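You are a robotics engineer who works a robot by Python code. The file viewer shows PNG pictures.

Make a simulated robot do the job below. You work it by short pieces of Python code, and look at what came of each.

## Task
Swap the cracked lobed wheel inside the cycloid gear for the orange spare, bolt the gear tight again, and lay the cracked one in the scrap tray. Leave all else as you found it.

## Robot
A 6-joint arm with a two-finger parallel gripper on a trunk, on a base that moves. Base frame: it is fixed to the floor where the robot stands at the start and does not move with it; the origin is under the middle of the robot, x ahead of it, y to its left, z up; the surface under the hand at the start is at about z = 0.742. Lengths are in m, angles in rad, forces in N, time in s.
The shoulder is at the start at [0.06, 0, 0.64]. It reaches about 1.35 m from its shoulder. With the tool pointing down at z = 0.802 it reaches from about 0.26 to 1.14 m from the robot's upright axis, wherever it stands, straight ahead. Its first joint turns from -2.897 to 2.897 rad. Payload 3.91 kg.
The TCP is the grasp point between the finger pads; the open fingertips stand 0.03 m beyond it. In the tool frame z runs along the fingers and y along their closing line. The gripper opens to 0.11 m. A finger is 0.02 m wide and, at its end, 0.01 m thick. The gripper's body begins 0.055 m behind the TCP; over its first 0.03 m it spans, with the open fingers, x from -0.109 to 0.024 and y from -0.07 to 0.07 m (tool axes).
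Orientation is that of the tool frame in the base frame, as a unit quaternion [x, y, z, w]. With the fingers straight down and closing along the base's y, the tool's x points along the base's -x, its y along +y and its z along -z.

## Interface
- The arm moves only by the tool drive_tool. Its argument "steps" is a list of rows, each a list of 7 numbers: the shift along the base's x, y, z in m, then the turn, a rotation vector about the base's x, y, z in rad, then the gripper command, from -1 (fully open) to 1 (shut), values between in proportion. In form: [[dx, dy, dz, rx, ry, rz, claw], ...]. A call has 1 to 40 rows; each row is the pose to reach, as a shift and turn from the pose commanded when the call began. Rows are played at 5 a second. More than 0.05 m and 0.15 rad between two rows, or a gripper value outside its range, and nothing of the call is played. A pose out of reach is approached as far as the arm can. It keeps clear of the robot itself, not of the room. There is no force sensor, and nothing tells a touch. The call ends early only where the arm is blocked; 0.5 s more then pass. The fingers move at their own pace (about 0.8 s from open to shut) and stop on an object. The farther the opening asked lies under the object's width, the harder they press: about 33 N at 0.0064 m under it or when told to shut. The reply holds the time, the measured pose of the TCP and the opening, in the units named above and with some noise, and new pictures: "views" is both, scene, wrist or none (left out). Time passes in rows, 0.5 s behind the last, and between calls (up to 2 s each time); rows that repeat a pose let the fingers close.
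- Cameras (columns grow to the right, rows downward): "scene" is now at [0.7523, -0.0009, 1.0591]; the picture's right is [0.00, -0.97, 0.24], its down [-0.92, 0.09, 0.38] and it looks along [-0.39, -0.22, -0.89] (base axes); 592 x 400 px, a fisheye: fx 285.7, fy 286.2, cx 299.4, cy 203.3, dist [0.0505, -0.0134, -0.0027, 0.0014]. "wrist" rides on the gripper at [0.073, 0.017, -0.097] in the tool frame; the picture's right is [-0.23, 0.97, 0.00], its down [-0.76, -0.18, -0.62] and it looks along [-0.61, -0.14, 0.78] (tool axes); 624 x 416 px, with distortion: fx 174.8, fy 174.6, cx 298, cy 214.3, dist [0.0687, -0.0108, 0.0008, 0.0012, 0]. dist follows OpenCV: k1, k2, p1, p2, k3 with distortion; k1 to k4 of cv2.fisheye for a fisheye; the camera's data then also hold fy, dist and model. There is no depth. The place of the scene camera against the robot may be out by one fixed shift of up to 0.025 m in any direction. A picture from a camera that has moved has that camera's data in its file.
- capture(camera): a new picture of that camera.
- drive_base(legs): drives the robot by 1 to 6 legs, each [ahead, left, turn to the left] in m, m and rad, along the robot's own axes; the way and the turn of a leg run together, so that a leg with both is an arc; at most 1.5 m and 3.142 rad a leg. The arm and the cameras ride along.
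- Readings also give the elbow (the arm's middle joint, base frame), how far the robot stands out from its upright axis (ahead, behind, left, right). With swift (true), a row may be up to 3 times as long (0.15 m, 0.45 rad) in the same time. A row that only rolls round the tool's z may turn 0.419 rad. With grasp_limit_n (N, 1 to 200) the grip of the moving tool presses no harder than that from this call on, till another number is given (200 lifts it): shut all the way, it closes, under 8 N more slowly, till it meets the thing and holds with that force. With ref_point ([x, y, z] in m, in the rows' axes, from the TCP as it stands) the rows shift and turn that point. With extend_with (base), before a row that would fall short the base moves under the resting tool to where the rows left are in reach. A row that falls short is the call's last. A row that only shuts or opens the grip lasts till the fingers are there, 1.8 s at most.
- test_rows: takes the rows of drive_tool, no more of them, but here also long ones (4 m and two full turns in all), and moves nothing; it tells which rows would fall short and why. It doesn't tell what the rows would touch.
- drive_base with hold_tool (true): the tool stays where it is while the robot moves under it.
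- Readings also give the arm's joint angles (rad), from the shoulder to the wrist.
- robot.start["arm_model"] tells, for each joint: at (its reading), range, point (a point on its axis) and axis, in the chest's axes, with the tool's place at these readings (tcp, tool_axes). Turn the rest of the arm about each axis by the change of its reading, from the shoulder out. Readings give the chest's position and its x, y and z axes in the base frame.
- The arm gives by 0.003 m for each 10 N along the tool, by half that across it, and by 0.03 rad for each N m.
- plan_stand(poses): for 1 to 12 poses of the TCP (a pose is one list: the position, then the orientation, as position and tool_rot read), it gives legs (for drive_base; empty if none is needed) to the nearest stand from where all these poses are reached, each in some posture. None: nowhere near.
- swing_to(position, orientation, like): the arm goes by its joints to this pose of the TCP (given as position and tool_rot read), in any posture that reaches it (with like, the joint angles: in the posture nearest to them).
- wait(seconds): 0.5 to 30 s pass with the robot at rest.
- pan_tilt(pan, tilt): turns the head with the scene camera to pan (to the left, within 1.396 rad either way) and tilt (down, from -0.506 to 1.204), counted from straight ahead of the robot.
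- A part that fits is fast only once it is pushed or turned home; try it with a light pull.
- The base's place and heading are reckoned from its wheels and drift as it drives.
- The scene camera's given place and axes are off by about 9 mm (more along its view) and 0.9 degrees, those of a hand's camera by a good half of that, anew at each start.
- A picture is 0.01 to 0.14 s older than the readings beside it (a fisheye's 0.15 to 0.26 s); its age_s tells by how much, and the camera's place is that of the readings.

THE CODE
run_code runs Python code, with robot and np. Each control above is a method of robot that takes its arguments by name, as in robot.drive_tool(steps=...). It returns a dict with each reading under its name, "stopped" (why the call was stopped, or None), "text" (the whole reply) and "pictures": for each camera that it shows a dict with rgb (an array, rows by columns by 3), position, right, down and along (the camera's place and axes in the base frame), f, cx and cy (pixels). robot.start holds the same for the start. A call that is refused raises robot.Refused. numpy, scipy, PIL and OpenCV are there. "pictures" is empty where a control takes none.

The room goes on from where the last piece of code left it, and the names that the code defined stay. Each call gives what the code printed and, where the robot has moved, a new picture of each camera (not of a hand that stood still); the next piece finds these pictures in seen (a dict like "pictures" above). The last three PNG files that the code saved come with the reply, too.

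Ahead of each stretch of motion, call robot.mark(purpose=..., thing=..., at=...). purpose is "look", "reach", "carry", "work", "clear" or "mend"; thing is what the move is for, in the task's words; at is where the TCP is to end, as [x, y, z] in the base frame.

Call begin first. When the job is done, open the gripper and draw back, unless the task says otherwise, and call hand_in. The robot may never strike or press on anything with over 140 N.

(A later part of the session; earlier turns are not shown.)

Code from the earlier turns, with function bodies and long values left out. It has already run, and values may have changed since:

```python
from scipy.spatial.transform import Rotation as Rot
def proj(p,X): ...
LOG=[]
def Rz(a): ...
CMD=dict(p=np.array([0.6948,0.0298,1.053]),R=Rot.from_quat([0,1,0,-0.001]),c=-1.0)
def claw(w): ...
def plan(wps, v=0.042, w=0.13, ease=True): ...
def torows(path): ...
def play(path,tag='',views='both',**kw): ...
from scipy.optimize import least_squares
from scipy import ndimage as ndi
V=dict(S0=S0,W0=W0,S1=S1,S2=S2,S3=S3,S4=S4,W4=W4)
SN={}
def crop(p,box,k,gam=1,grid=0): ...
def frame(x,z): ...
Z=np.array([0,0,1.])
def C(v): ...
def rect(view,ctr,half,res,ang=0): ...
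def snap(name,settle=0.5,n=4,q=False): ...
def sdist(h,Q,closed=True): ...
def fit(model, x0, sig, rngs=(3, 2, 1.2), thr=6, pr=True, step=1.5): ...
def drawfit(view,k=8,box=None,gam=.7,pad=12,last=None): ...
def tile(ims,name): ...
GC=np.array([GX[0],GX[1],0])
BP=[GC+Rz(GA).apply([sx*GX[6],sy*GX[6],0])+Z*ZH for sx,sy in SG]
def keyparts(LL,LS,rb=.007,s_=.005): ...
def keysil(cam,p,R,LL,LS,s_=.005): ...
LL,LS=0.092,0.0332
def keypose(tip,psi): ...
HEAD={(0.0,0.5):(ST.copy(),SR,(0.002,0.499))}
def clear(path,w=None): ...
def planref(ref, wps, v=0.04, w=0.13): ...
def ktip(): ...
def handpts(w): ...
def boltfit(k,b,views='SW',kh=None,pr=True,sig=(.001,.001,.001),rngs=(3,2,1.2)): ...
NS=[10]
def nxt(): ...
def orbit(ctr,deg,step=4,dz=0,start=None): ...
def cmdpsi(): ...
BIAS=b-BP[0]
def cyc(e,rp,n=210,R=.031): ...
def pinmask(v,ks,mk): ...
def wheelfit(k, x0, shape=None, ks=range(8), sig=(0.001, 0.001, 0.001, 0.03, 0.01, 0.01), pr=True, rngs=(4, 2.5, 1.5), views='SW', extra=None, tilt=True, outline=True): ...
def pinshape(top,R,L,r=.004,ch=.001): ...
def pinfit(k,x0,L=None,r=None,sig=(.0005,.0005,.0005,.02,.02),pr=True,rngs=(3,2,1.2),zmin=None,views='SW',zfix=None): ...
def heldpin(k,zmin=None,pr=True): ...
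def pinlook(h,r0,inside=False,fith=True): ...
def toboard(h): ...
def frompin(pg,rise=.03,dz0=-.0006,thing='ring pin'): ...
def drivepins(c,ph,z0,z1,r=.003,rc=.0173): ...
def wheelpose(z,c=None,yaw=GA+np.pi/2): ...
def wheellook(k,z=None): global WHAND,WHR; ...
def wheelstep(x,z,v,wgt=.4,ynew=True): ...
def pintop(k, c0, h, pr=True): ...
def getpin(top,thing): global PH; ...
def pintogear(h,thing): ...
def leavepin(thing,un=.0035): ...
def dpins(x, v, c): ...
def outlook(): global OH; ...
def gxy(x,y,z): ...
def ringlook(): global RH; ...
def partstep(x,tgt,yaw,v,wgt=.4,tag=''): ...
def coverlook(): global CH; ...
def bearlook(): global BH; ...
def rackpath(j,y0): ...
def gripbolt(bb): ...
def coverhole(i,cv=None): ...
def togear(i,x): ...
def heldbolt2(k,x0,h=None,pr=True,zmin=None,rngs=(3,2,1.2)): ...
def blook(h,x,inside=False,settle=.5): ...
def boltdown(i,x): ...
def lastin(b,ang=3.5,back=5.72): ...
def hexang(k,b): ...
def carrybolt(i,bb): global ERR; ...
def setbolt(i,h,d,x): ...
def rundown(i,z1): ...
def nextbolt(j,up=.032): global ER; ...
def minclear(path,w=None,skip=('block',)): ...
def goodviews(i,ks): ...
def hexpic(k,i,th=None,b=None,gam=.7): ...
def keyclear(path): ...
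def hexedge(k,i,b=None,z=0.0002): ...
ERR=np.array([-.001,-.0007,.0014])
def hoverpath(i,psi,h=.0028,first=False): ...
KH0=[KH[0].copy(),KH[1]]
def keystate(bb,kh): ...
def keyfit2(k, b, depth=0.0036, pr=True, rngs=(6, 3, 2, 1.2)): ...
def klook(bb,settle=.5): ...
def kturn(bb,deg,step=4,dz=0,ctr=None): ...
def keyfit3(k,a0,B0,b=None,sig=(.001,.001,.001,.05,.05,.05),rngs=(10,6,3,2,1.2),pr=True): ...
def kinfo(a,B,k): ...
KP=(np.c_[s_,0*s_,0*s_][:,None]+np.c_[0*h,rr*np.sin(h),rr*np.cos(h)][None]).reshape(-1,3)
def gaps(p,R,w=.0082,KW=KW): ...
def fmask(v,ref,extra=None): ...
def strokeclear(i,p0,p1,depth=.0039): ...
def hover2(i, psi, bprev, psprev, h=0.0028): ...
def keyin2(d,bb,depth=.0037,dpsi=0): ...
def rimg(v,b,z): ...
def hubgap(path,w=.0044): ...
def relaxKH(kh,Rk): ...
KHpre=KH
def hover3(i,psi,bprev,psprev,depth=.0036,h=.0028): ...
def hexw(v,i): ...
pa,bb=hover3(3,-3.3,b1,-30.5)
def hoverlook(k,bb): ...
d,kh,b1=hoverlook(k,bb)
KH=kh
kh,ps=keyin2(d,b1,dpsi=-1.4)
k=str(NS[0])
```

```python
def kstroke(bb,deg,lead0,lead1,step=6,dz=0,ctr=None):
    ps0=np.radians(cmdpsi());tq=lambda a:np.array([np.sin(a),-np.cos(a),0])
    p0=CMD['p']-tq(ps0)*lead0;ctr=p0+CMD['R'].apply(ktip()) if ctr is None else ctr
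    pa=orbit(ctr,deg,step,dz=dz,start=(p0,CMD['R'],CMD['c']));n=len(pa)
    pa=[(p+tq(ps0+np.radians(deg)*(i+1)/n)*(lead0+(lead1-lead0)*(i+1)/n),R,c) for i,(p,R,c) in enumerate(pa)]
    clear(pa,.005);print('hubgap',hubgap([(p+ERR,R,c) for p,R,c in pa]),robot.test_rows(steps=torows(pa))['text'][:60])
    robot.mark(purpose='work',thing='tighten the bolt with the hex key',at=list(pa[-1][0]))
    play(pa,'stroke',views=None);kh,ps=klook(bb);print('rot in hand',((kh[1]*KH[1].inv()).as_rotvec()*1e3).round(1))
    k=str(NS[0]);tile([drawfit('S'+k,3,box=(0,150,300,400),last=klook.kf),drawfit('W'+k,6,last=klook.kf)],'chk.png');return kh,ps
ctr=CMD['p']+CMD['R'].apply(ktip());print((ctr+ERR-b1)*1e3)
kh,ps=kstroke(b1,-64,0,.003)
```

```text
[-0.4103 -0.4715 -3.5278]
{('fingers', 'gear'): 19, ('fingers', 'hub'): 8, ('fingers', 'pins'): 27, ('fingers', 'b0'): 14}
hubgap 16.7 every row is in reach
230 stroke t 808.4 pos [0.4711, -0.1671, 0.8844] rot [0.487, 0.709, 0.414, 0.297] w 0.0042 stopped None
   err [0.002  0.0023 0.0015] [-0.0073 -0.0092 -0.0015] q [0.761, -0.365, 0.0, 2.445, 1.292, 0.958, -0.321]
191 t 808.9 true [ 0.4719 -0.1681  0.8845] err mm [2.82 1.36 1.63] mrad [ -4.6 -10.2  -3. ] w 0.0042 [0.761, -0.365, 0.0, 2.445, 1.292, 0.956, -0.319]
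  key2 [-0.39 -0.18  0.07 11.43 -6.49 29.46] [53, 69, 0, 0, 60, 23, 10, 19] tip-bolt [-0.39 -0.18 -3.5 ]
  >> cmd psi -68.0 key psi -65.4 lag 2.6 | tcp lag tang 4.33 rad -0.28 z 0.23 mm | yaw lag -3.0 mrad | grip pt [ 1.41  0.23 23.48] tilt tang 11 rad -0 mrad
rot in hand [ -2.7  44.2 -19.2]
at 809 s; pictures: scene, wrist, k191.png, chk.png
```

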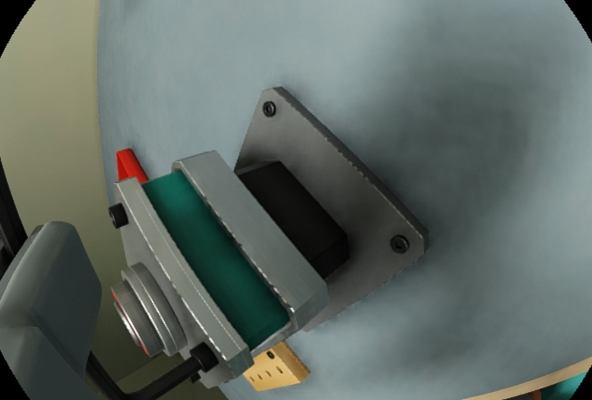

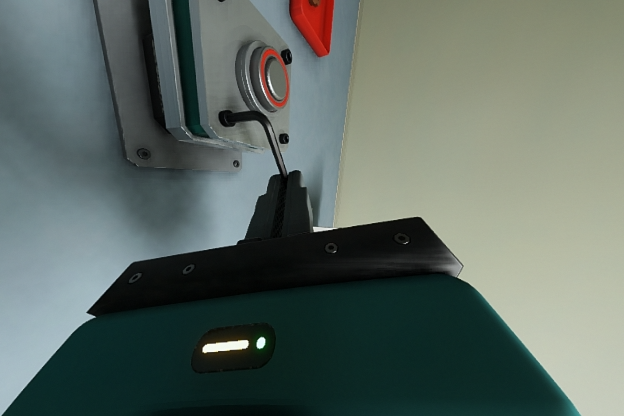

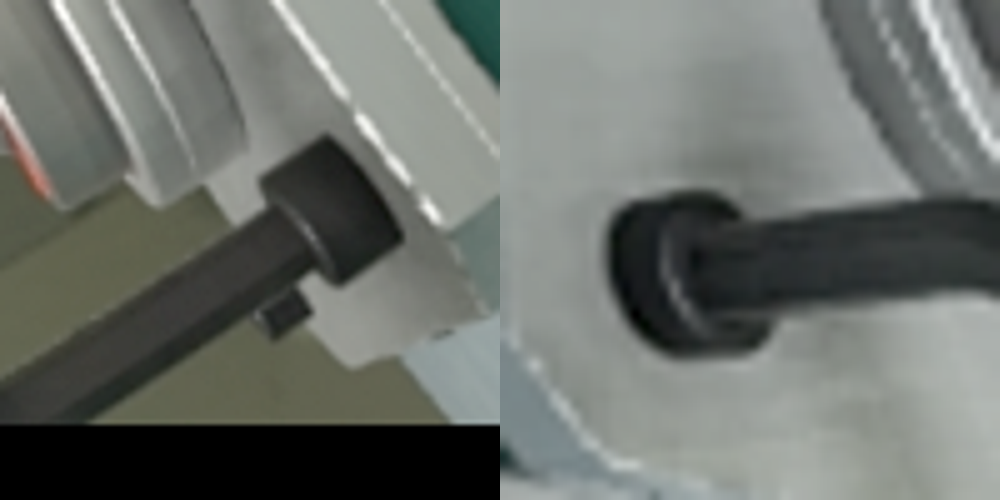

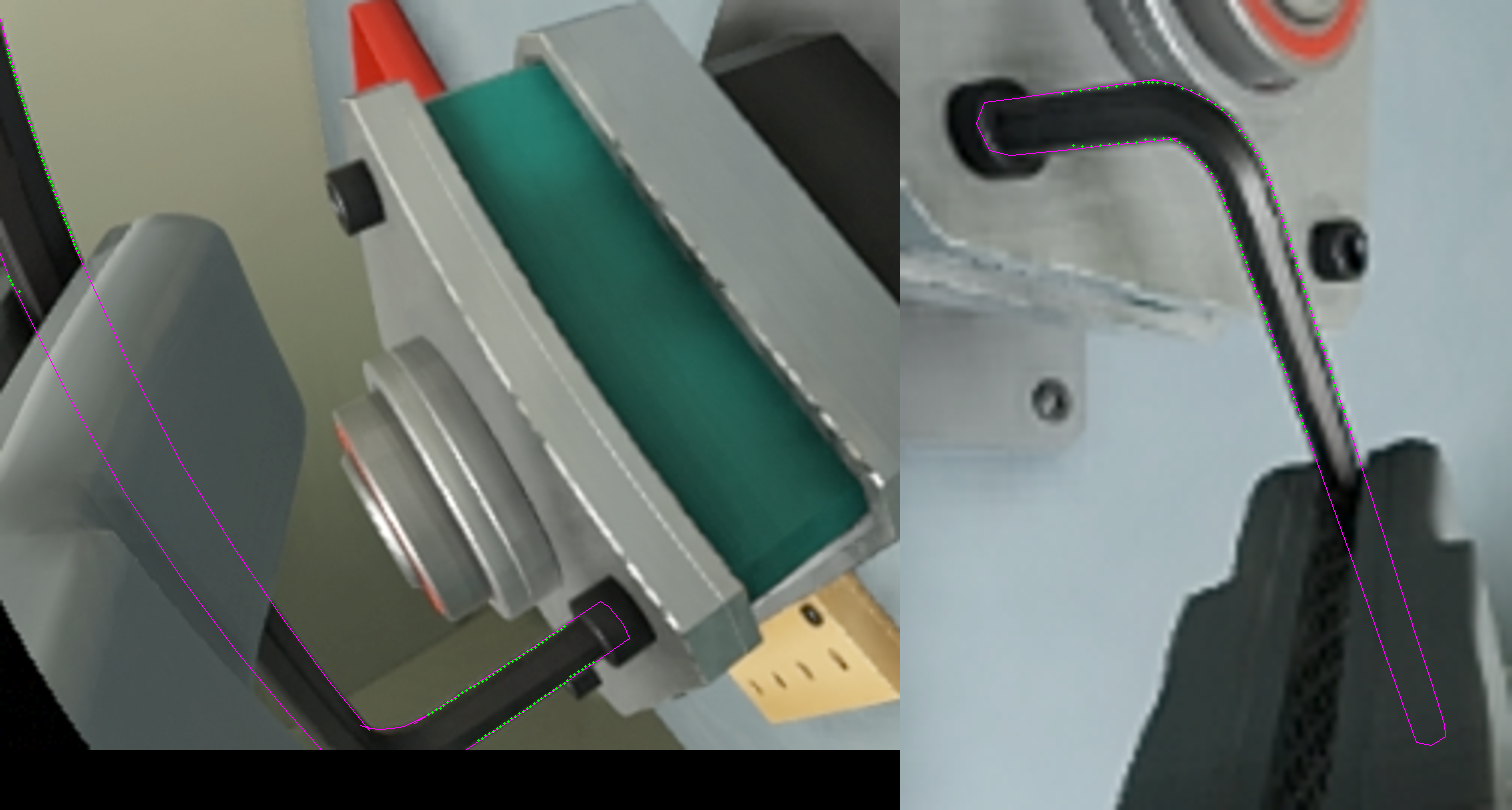

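```python
kh,ps=kstroke(b1,-8,.003,.0045,step=4)
```

```text
{}
hubgap 56.2 every row is in reach
231 stroke t 809.7 pos [0.4623, -0.1683, 0.8849] rot [0.534, 0.672, 0.395, 0.327] w 0.0042 stopped None
   err [0.0027 0.0007 0.002 ] [-0.0066 -0.0153 -0.0009] q [0.742, -0.422, 0.0, 2.484, 1.33, 0.831, -0.255]
192 t 810.2 true [ 0.4628 -0.168   0.8849] err mm [3.18 0.99 1.99] mrad [ -4.8 -14.8  -1.1] w 0.0042 [0.742, -0.424, 0.0, 2.484, 1.33, 0.831, -0.253]
  key2 [-0.43 -0.34 -0.51  1.3  -7.6  36.44] [56, 77, 1, 4, 60, 24, 11, 19] tip-bolt [-0.43 -0.34 -3.62]
  >> cmd psi -76.0 key psi -74.4 lag 1.6 | tcp lag tang 4.48 rad -0.50 z 0.59 mm | yaw lag -1.1 mrad | grip pt [ 1.35  0.27 23.89] tilt tang 8 rad 0 mrad
rot in hand [  5.5  23.8 -17.8]
at 810 s; pictures: scene, wrist, k192.png, chk.png
```

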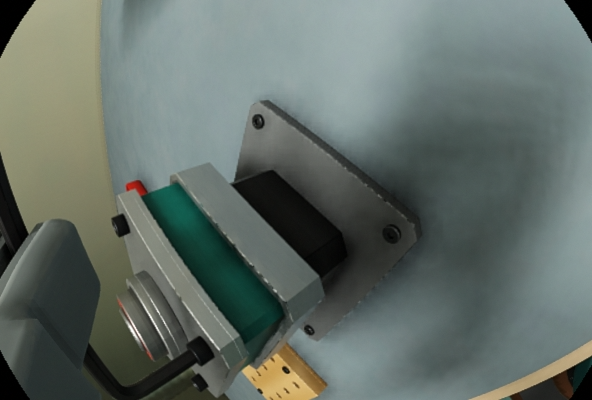

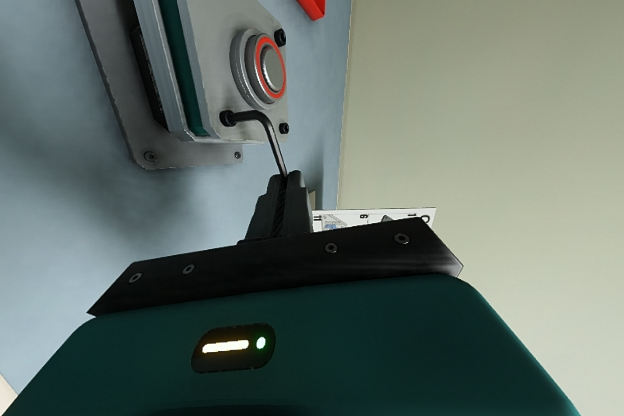

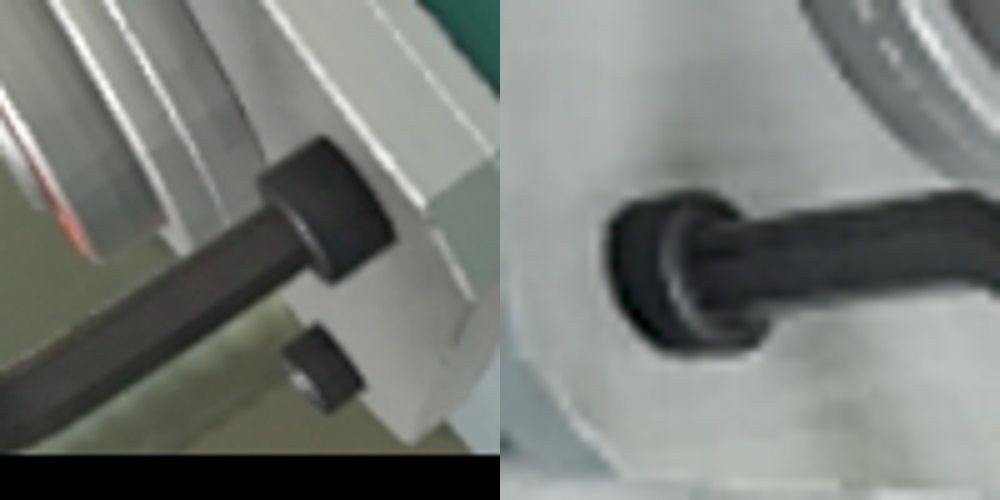

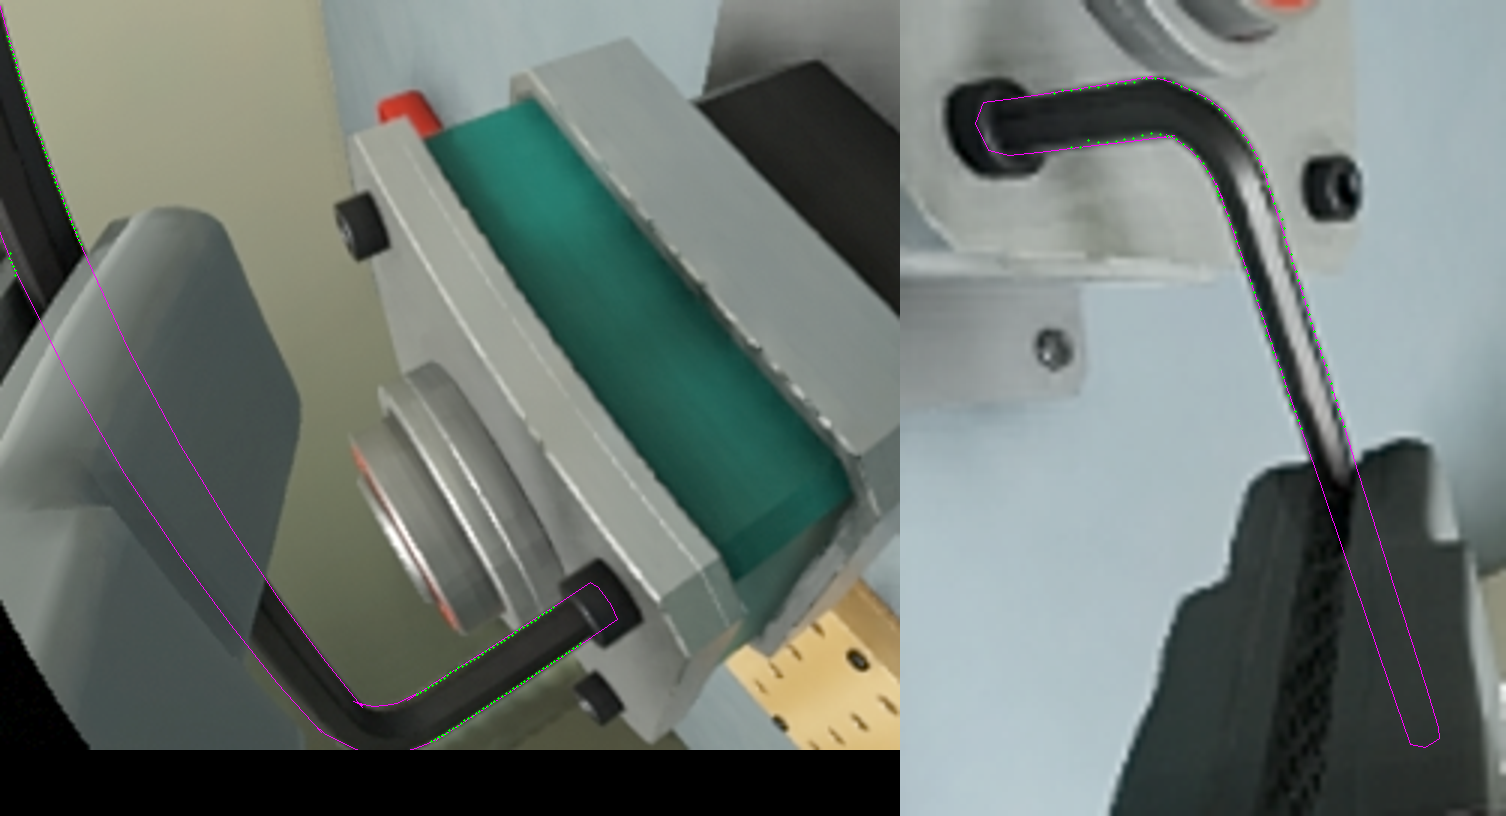

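```python
KHpre=KH;KH=relaxKH(kh,Rot.from_rotvec([0,.01,0])*KHpre[1]);print(KH[0]*1e3)
tile([hexedge(kk,1) for kk in('161','164','165','170','173','174')],'chk2.png')
pa,bb=hover3(1,-28,b1,-72);print(len(pa),robot.test_rows(steps=torows(pa))['text'][:200]);print(np.round(torows(pa[:5]),4))
# how far can the stroke go on bolt 1?
pb=[keypose(bb-ERR-Z*.0037,np.radians(a))+(1.,) for a in np.arange(-28,-112,-6)]
print(robot.test_rows(steps=torows(pa+pb))['text'][:400]);print([hubgap([(p+ERR,R,c)]) for p,R,c in pb]);clear(pb,.005)
```

```text
[53.3058  0.229  21.6845]
code166:5: RuntimeWarning: invalid value encountered in scalar divide
  w=m**2*(rr<.0034);c=(w*np.exp(6j*ph)).sum()/w.sum();th=(np.degrees(np.angle(c))/6+30)%60
code166:6: RuntimeWarning: divide by zero encountered in divide
  lo,hi=np.percentile(a[rr<.004],[1,99]);im=Image.fromarray((255*np.clip((a-lo)/(hi-lo),0,1)).astype(np.uint8)).convert('RGB');d=ImageDraw.Draw(im)
code166:6: RuntimeWarning: invalid value encountered in divide
  lo,hi=np.percentile(a[rr<.004],[1,99]);im=Image.fromarray((255*np.clip((a-lo)/(hi-lo),0,1)).astype(np.uint8)).convert('RGB');d=ImageDraw.Draw(im)
code166:6: RuntimeWarning: invalid value encountered in cast
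  lo,hi=np.percentile(a[rr<.004],[1,99]);im=Image.fromarray((255*np.clip((a-lo)/(hi-lo),0,1)).astype(np.uint8)).convert('RGB');d=ImageDraw.Draw(im)
161 1 nan strength nan
164 1 40.1 strength 0.05
165 1 23.5 strength 0.16
170 1 38.1 strength 0.22
173 1 30.4 strength 0.35
174 1 31.4 strength 0.22
{('body', 'gear'): 29}
key {'gear': 19, 'hub': 9, 'pins': 27, 'b1': 16, 'b3': 14}
hubgap [np.float64(57.0), np.float64(55.5), np.float64(54.2), np.float64(54.2), np.float64(55.1), np.float64(56.0), np.float64(57.0), np.float64(60.1), np.float64(64.1), np.float64(53.1), np.float64(45.2), np.float64(41.4), np.float64(42.1), np.float64(43.4), np.float64(49.1), np.float64(58.6), np.float64(54.4), np.float64(50.7), np.float64(49.4), np.float64(48.3)]
20 every row is in reach
[[ 0.0025  0.0005  0.0004 -0.0054 -0.0013  0.0202  1.    ]
 [ 0.005   0.0011  0.0007 -0.0108 -0.0026  0.0404  1.    ]
 [ 0.0075  0.0016  0.0011 -0.0162 -0.0039  0.0606  1.    ]
 [ 0.0075  0.0016  0.0011 -0.0162 -0.0039  0.0606  1.    ]
 [ 0.0075  0.0016  0.0041 -0.0162 -0.0039  0.0606  1.    ]]
would fall short: row 34 (row 34: the arm can't take that pose from this posture; short by 0.007 m and 0.122 rad; another posture of the arm reaches the last pose; with extend_with the robot looks for a place from which the rows are in reach)
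[np.float64(46.2), np.float64(42.2), np.float64(38.0), np.float64(33.8), np.float64(29.5), np.float64(25.3), np.float64(21.3), np.float64(17.5), np.float64(13.8), np.float64(10.5), np.float64(7.7), np.float64(4.7), np.float64(4.1), np.float64(2.5)]
{('fingers', 'gear'): 20, ('fingers', 'hub'): 1, ('fingers', 'pins'): 28, ('fingers', 'b0'): 15, ('body', 'gear'): 12, ('body', 'hub'): 17, ('body', 'pins'): 21, ('body', 'b3'): 7, ('head', 'gear'): 29}
at 810 s; pictures: scene, wrist
```

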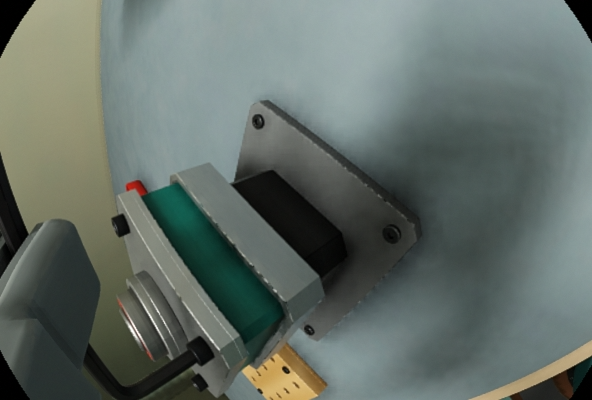

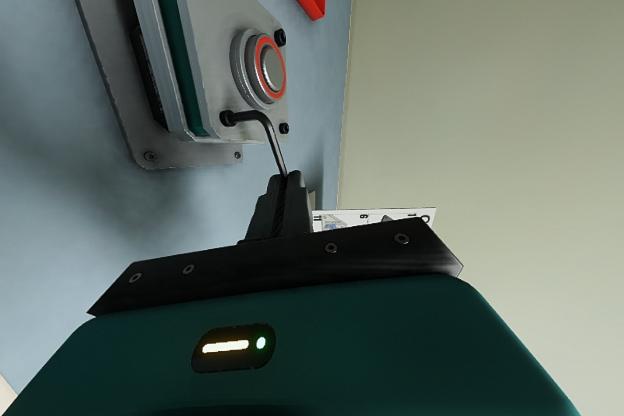

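```python
robot.mark(purpose='carry',thing='hex key to the next bolt',at=list(pa[-1][0]))
play(pa,'to b1',views=None);k=nxt();snap(k,.8);d,kh,b1=hoverlook(k,bb)
tile([rimg('W'+k,b1,0),rimg('S'+k,b1,0),rimg('W'+k,BP[3],0),rimg('W'+k,BP[2],0),rimg('S'+k,BP[0],0)],'chk2.png');hexw('W'+k,3);hexw('W'+k,2)
```

```text
232 to b1 t 814.6 pos [0.5819, -0.0984, 0.8936] rot [0.216, 0.835, 0.487, 0.141] w 0.0 stopped None
   err [-0.0026  0.0015  0.0032] [-0.0008 -0.0002  0.0028] q [0.532, -0.072, 0.0, 2.182, 1.127, 1.314, -0.511]
193 t 815.4 true [ 0.5826 -0.0996  0.8922] err mm [-1.88  0.31  1.74] mrad [-1.5 -1.3  0.9] w 0.0 [0.532, -0.072, 0.0, 2.182, 1.127, 1.314, -0.511]
  key3 [ 3.7   0.12 -0.23  2.42  7.19  0.95] [1, 2, 0, 0, 0, 0, 0, 0] tip [ 0.5499 -0.0565  0.847 ] sd [ 0.3   0.5   0.5  10.    8.17 10.01]
bolt shift [0.14 0.04 0.08] sd [0.03 0.05 0.03] [91, 40]
tip-bolt [2.72 0.99 2.72] psi -27.9 axis [-0.0058  0.001  -1.    ] grip [-3.02  0.37 26.09] rot in hand [10.8 41.7  4.8]
code202:4: RuntimeWarning: invalid value encountered in scalar divide
  w=m**2*(rr<.003);c=(w*np.exp(6j*ph)).sum()/w.sum();th=(np.degrees(np.angle(c))/6+30)%60;print(v,i,'%.1f'%th,'strength %.2f'%abs(c))
W193 3 nan strength nan
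W193 2 nan strength nan
at 815 s; pictures: scene, wrist, chk.png, chk2.png
```

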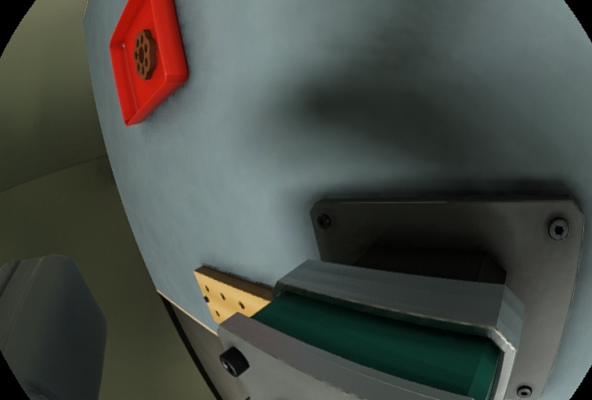

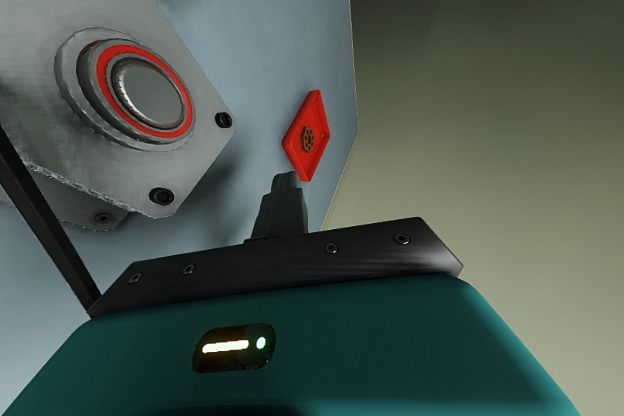

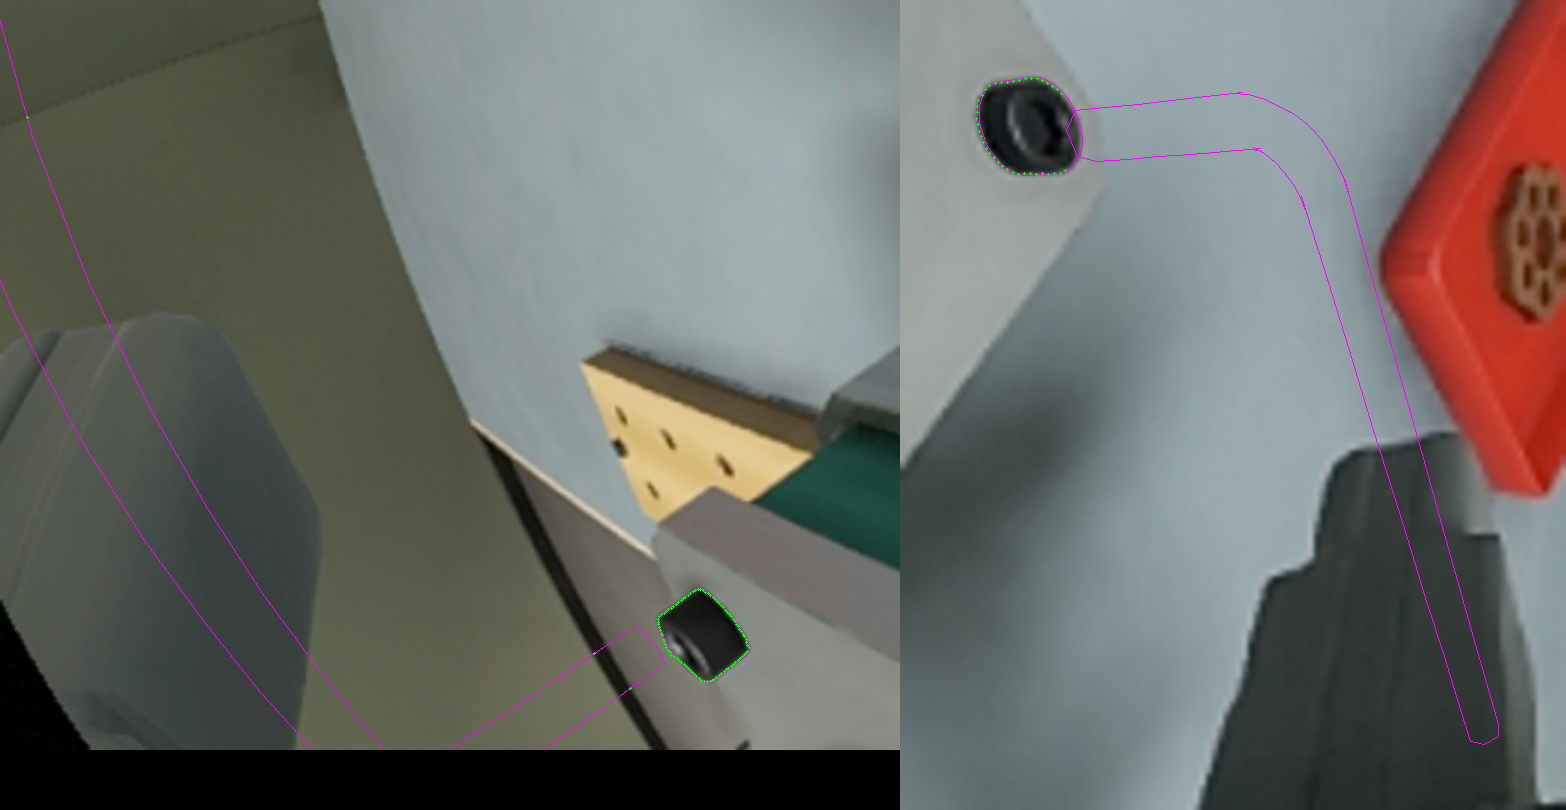

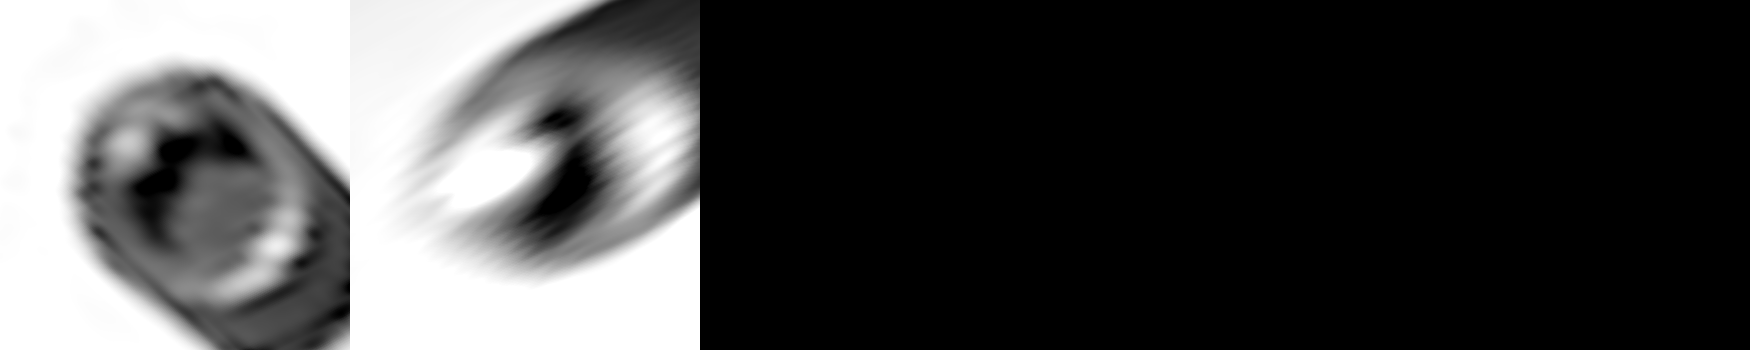

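```python
k=str(NS[0]);p,R=SN[k]['p'],SN[k]['R'];c=C('W'+k)
for i in range(4): print(i,proj(c,BP[i]),proj(C('S'+k),BP[i]))
B=frame([np.cos(np.radians(-72)),np.sin(np.radians(-72)),0],-Z);a=BP[3]+Z*(LS-.0035)
print(proj(c,a+B.apply(np.c_[np.linspace(0,.092,6),np.zeros((6,2))])))
tile([crop(V['W'+k],(0,60,240,360),4,.6)],'chk.png');tile([crop(V['S'+k],(0,0,592,400),2,.6)],'chk2.png')
print(LOG[-1]['r']['text'] if 'text' in LOG[-1]['r'] else LOG[-1])
print('wrist cam',c['position'],'scene cam',C('S'+k)['position'])
```

```text
0 [[164.3744 195.9445]] [[412.9605 470.3897]]
1 [[226.2724 119.3782]] [[227.4699 365.733 ]]
2 [[104.7798 -46.3777]] [[280.9281 455.6249]]
3 [[-76.781   51.4433]] [[407.4195 527.9843]]
[[ -82.6033   19.3782]
 [-100.1522  110.8686]
 [-108.0927  203.3025]
 [-109.6889  291.0879]
 [-102.9277  370.0834]
 [ -82.568   433.2709]]
t: 814.6
position: [0.5819, -0.0984, 0.8936]
tool_rot: [0.216, 0.835, 0.487, 0.141]
gripper_width: 0.0
joint angles: [0.532, -0.072, 0.0, 2.182, 1.127, 1.314, -0.511]
elbow: [0.0614, -0.0003, 1.2334]
joints allow a turn about the tool's z of: [3.491, -2.443]
robot x, y, heading: [-0.0008, 0.0012, 0.003]
stands out: [0.644, 0.305, 0.305, 0.316]
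chest position: [0.062, -0.0009, 0.6395]
chest axes: [[1.0, 0.0, -0.0024], [0.0, 1.0, 0.0007], [0.0024, -0.0007, 1.0]]
head pan, tilt: [-0.33, 0.499]
wrist cam [ 0.4834 -0.1316  0.962 ] scene cam [ 0.5999 -0.1463  0.868 ]
at 815 s; pictures: chk.png, chk2.png
```

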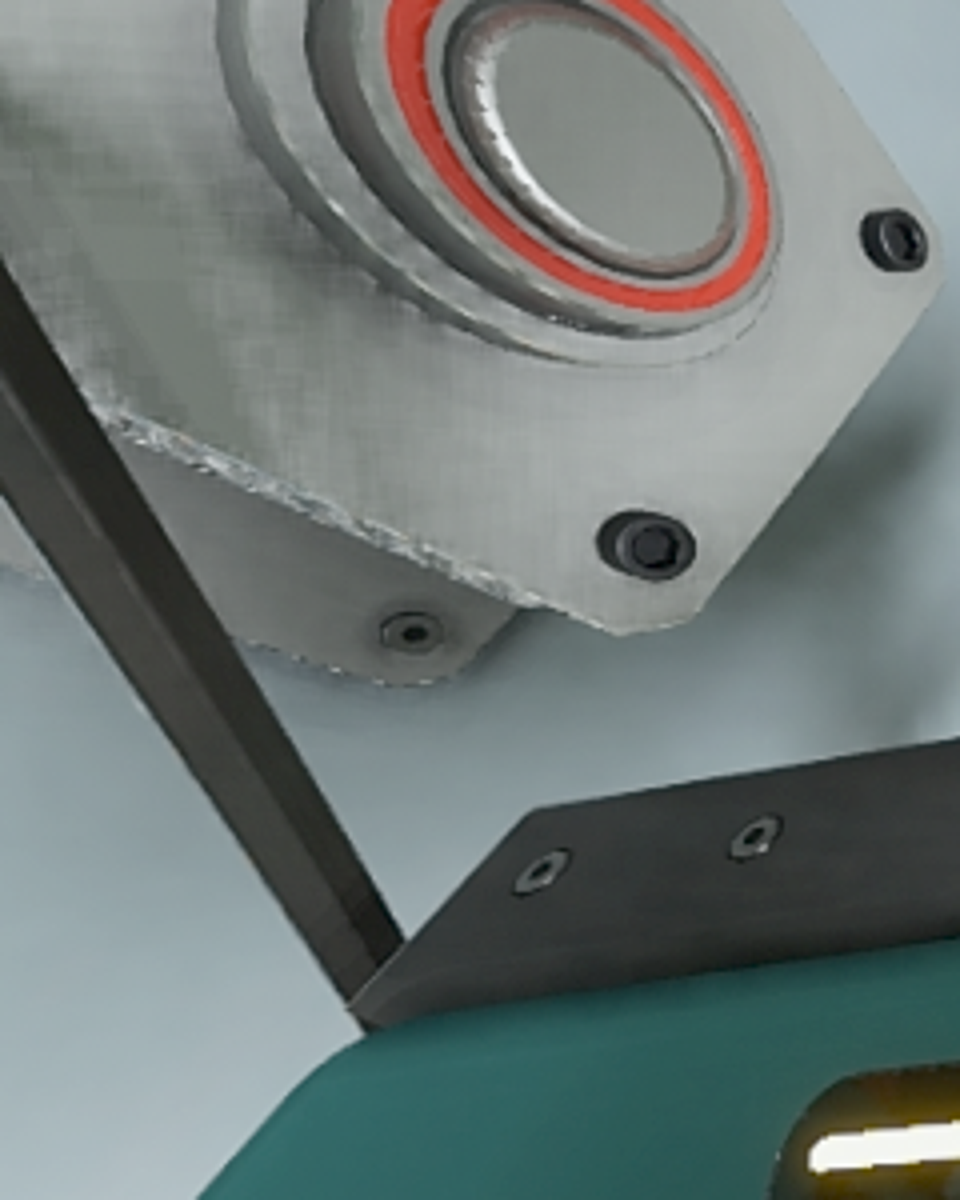

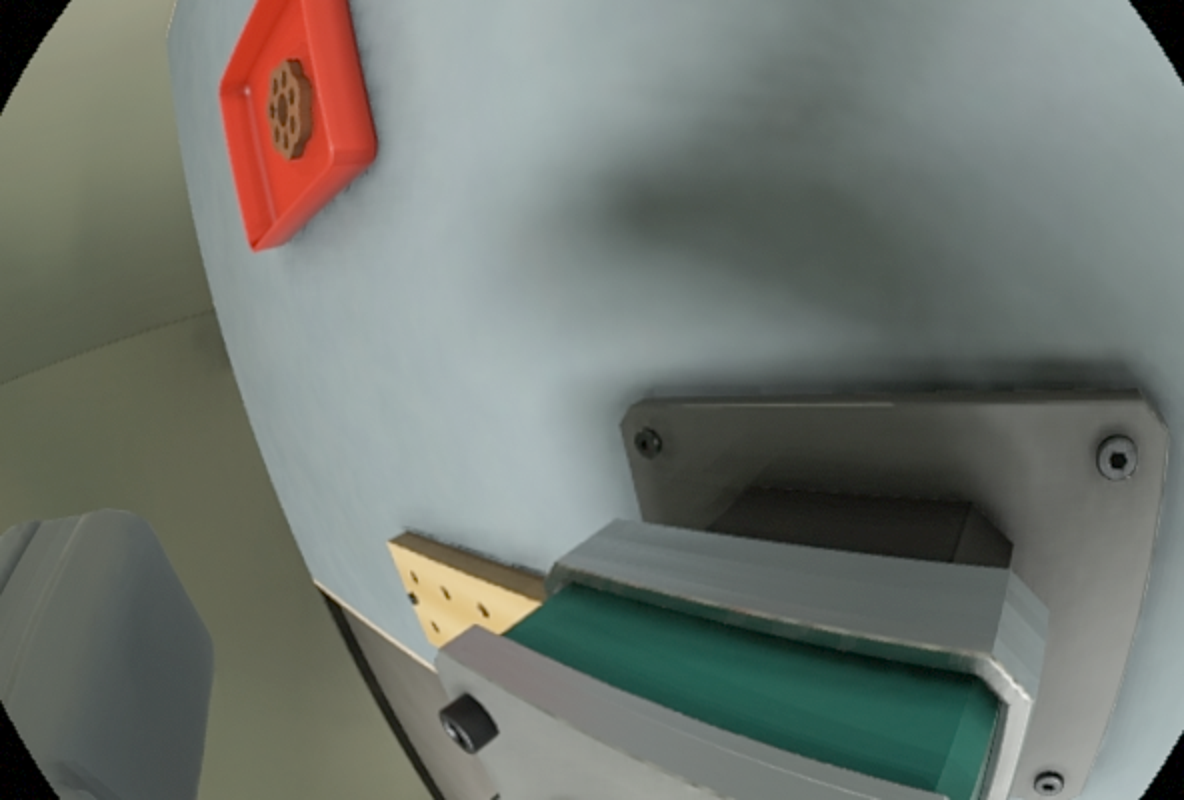

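```python
E1=np.array([[0,258],[95,415],[230,640],[400,935]])/4+[0,60]-.5;E2=np.array([[0,495],[140,705],[260,875],[345,1005]])/4+[0,60]-.5
def kp(x):
    B=Rz(x[0])*Rot.from_rotvec([x[2],x[1],0])*frame([1,0,0],-Z);return BP[3]-Z*.0033-B.apply([0,0,LS]),B
def res(x,pr=0):
    a,B=kp(x);u=keysil(c,a,B,LL,LS,.00475)[0]
    return np.r_[np.abs(sdist(u,np.r_[E1,E2],False)),(x[1]-pr)/.3,x[2]/.3]
for ps0 in(-60,-45,-30):
  for pr_ in (0,.15):
    so=least_squares(res,[np.radians(ps0),pr_,0],args=(pr_,));a,B=kp(so.x);print(np.degrees(so.x[0]).round(1),so.x[1:],so.fun.round(1),'end',a+B.apply([LL,0,0]))
print(HEAD.keys())
for n,P in handpts(0).items():
    X=p+R.apply(P);K=a+B.apply(np.vstack(keyparts(LL,LS)));print(n,np.linalg.norm(X[:,None]-K[None],axis=2).min())
```

```text
-49.2 [ 0.1377 -0.0539] [ 0.1  0.4  0.2  0.4  0.1  0.7  0.4  0.3  0.5 -0.2] end [ 0.5332 -0.1834  0.8607]
-49.2 [ 0.1428 -0.0539] [ 0.1  0.4  0.2  0.3  0.1  0.7  0.3  0.3 -0.  -0.2] end [ 0.5333 -0.1834  0.8602]
-49.2 [ 0.1377 -0.0539] [ 0.1  0.4  0.2  0.4  0.1  0.7  0.4  0.3  0.5 -0.2] end [ 0.5332 -0.1834  0.8607]
-49.2 [ 0.1428 -0.0539] [ 0.1  0.4  0.2  0.3  0.1  0.7  0.3  0.3 -0.  -0.2] end [ 0.5333 -0.1834  0.8602]
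-49.2 [ 0.1377 -0.0539] [ 0.1  0.4  0.2  0.4  0.1  0.7  0.4  0.3  0.5 -0.2] end [ 0.5332 -0.1834  0.8607]
-49.2 [ 0.1428 -0.0539] [ 0.1  0.4  0.2  0.3  0.1  0.7  0.3  0.3 -0.  -0.2] end [ 0.5333 -0.1834  0.8602]
dict_keys([(0.0, 0.5), (-0.33, 0.5)])
fingers 0.04820842119575646
body 0.0036030993138183335
head 0.028234778457391155
at 815 s; pictures: none, as the robot has not moved
```

```python
so=least_squares(res,[np.radians(-49),.14,0],args=(.15,));aK,BK=kp(so.x)
KPF=np.vstack([KP,np.c_[np.zeros((20,2)),np.linspace(0,LS,20)]]);KW3=aK+BK.apply(KPF)
print('key end in tool',R.inv().apply(aK+BK.apply([LL,0,0])-p)*1e3)
def keygap(path,KW,err=ERR):
    out=[]
    for pp,RR,cc in path:
        w=.055*(1-cc);X=RR.inv().apply(KW-pp-err);o=[]
        def bx(lo,hi):
            lo,hi=np.array(lo),np.array(hi);q=np.abs(X-(lo+hi)/2)-(hi-lo)/2;return (np.linalg.norm(np.maximum(q,0),axis=1)+np.minimum(q.max(1),0)).min()
        f=min(min(bx((-.01,w/2,.012),(.01,w/2+.01,.03)),bx((-.012,w/2,-.055),(.012,w/2+.019,.012))),min(bx((-.01,-w/2-.01,.012),(.01,-w/2,.03)),bx((-.012,-w/2-.019,-.055),(.012,-w/2,.012))))
        b=bx((-.025,-.07,-.14),(.025,.07,-.055));hd=np.linalg.norm(handpts(0)['head'][:,None]-X[None,::7],axis=2).min()
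        out.append((round(f*1e3),round(b*1e3),round(hd*1e3)))
    return out
KHn=[np.array([.053,0,.0235]),KH0[1]];Rg=BK*KHn[1].inv();pg=aK-Rg.apply(KHn[0]);ppre=pg-Rg.apply([0,0,.02])-ERR
Rm=Rot.from_rotvec((Rg*CMD['R'].inv()).as_rotvec()*.75)*CMD['R']
wp=[(CMD['p']+Z*.012,None,None,.006),(CMD['p']+[-.004,-.002,.032],None,None,.02),(ppre-Rg.apply([0,0,.012])+Z*.022+[.012,.006,0],Rm,claw(.014),.025,.1),(ppre-Rg.apply([0,0,.008])+Z*.004,Rg,None,.015),(ppre,None,None,.008)]
pa=plan(wp);print(keygap([(CMD['p'],CMD['R'],1.)]+pa,KW3));clear(pa,.014);print(robot.test_rows(steps=torows(pa))['text'][:100],ppre)
```

```text
key end in tool [  1.6769 -75.1962 -69.4773]
[(48, -4, 29), (53, 0, 32), (58, 5, 35), (65, 13, 41), (72, 22, 48), (57, 29, 44), (42, 43, 50), (27, 65, 59), (22, 86, 70), (26, 108, 82), (22, 107, 78), (21, 106, 77), (17, 101, 72), (13, 96, 68)]
{}
every row is in reach [ 0.4834 -0.1797  0.8881]
at 815 s; pictures: scene, wrist
```

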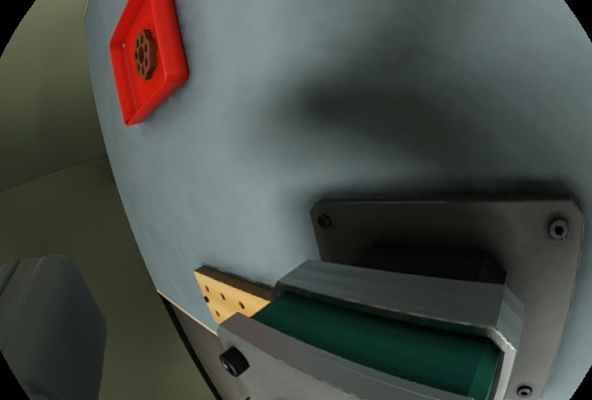

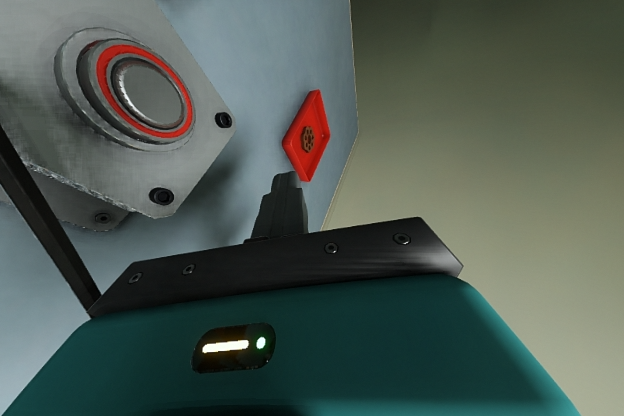

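```python
robot.mark(purpose='mend',thing='hex key left standing in the bolt',at=list(ppre))
play(pa,'pregrasp key',views=None);k=nxt();snap(k,.6)
a7,B7=keyfit3(k,aK,BK,BP[3]+BIAS,rngs=(12,8,5,3,2,1.2),sig=(.0005,.0005,.0005,.05,.05,.05));f1=fit.last;b1=BP[3]+[.0003,0,.0004];kinfo(a7,B7,k)
tile([drawfit('S'+k,3,box=(0,0,330,400),last=f1),drawfit('W'+k,7,last=f1)],'chk.png')
```

```text
233 pregrasp key t 818.5 pos [0.4827, -0.1806, 0.8895] rot [0.395, 0.783, 0.458, 0.146] w 0.0139 stopped None
   err [-0.0007 -0.0009  0.0014] [-0.0024  0.0002  0.0026] q [0.792, -0.201, 0.0, 2.288, 1.061, 1.314, -0.297]
194 t 819.1 true [ 0.4824 -0.1805  0.8891] err mm [-0.95 -0.77  0.95] mrad [-1.2 -1.7  2.3] w 0.0139 [0.792, -0.201, 0.0, 2.288, 1.061, 1.314, -0.297]
  key3 [-0.14  0.05  0.42  6.67  9.32  0.93] [202, 50, 0, 0, 80, 22, 8, 17] tip [ 0.4694 -0.1118  0.8409] sd [0.05 0.06 0.04 3.01 3.01 1.69]
psi -49.4 ex [ 0.6434 -0.75   -0.1532] axis [-0.1429  0.079  -0.9866] tip-bolt [-0.4388  0.0455 -3.2842]
0.04 [12.9278  0.1599 43.5657]
0.052 [ 0.9304 -0.0483 43.6985]
0.062 [-9.0675 -0.2218 43.8092]
at 819 s; pictures: scene, wrist, chk.png
```

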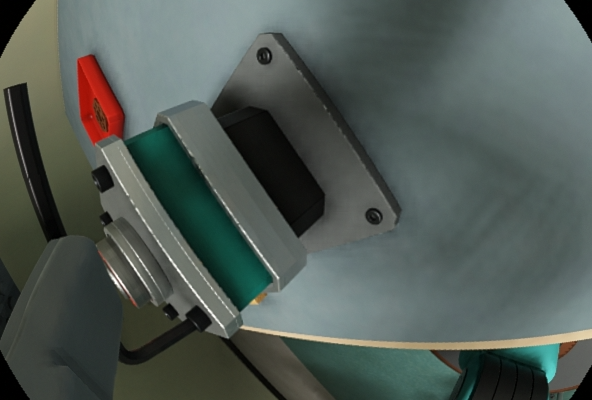

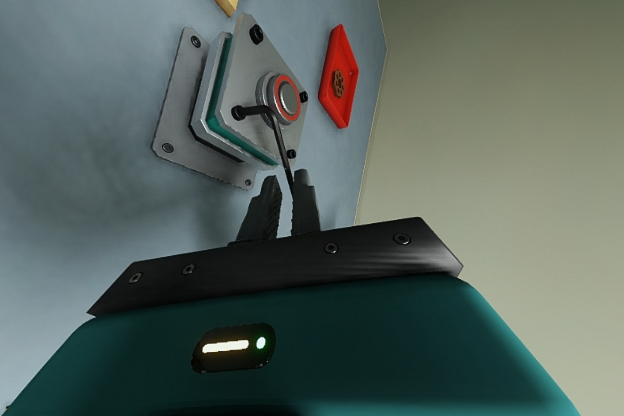

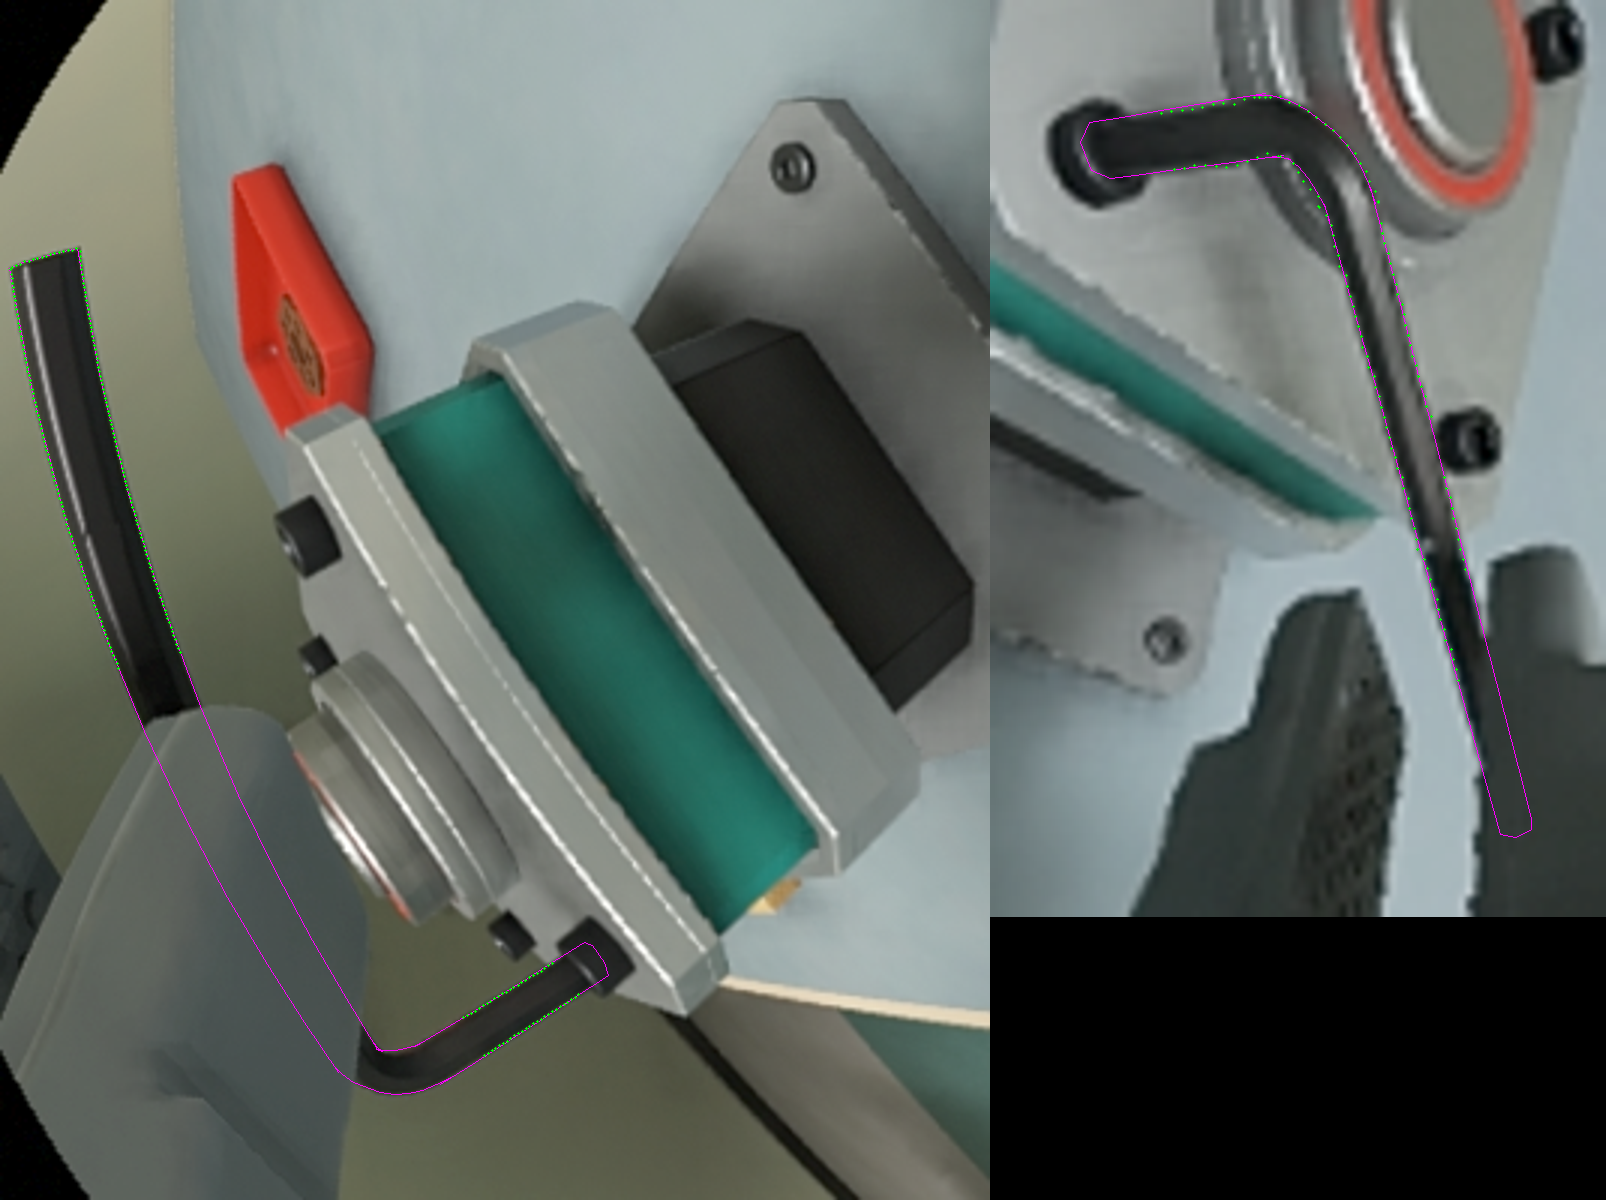

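```python
p,R=SN[k]['p'],SN[k]['R'];e_now=p-CMD['p'];eR=R*CMD['R'].inv()
KHn=[np.array([.053,-.0002,.0228]),KH0[1]];Rf=B7*KHn[1].inv();pf=a7-Rf.apply(KHn[0]);pc=pf-.5*(e_now+ERR);Rc=eR.inv()*Rf
pa=plan([(pc-Rf.apply([0,0,.005]),Rc,None,.008),(pc,None,None,.003)]);print(keygap(pa,a7+B7.apply(KPF)));clear(pa,.014)
pa+=[(pc,Rc,CMD['c'])]*2+[(pc,Rc,1.)]*2
robot.mark(purpose='mend',thing='grip the hex key anew',at=list(pc))
play(pa,'regrip4',views=None);k=nxt();snap(k,.5)
a6,B6=keyfit3(k,a7,B7,b1,rngs=(8,5,3,2,1.2),sig=(.0005,.0005,.0005,.03,.03,.02));f1=fit.last;kinfo(a6,B6,k)
p,R=SN[k]['p'],SN[k]['R'];print('rot in hand',((R.inv()*B6)*KH0[1].inv()).as_rotvec())
tile([drawfit('S'+k,3,box=(0,150,300,400),last=f1),drawfit('W'+k,6,last=f1)],'chk.png')
```

```text
[(6, 88, 61), (4, 80, 54), (4, 78, 52), (4, 75, 50)]
{('fingers', 'gear'): 18}
234 regrip4 t 821.0 pos [0.4957, -0.1653, 0.8773] rot [0.4, 0.779, 0.461, 0.141] w 0.0042 stopped None
   err [-0.0003  0.002   0.0001] [ 0.0035 -0.002  -0.0015] q [0.749, -0.192, 0.0, 2.302, 1.082, 1.274, -0.283]
195 t 821.5 true [ 0.4948 -0.1668  0.878 ] err mm [-1.12  0.57  0.83] mrad [ 3.4 -1.2 -2.6] w 0.0042 [0.749, -0.192, 0.0, 2.302, 1.082, 1.274, -0.283]
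  key3 [ 0.04 -0.05  0.56 -3.23 10.14 -1.09] [14, 60, 0, 0, 57, 24, 9, 19] tip [ 0.4695 -0.1119  0.8415] sd [0.04 0.07 0.13 4.1  2.59 2.9 ]
psi -49.5 ex [ 0.641  -0.7512 -0.1573] axis [-0.1528  0.076  -0.9853] tip-bolt [-0.398  -0.0092 -2.7253]
0.04 [11.8841 -0.1007 22.0808]
0.052 [-0.1155 -0.1547 22.1678]
0.062 [-10.1151  -0.1998  22.2402]
rot in hand [ 0.0128  0.0018 -0.0009]
at 822 s; pictures: scene, wrist, chk.png
```

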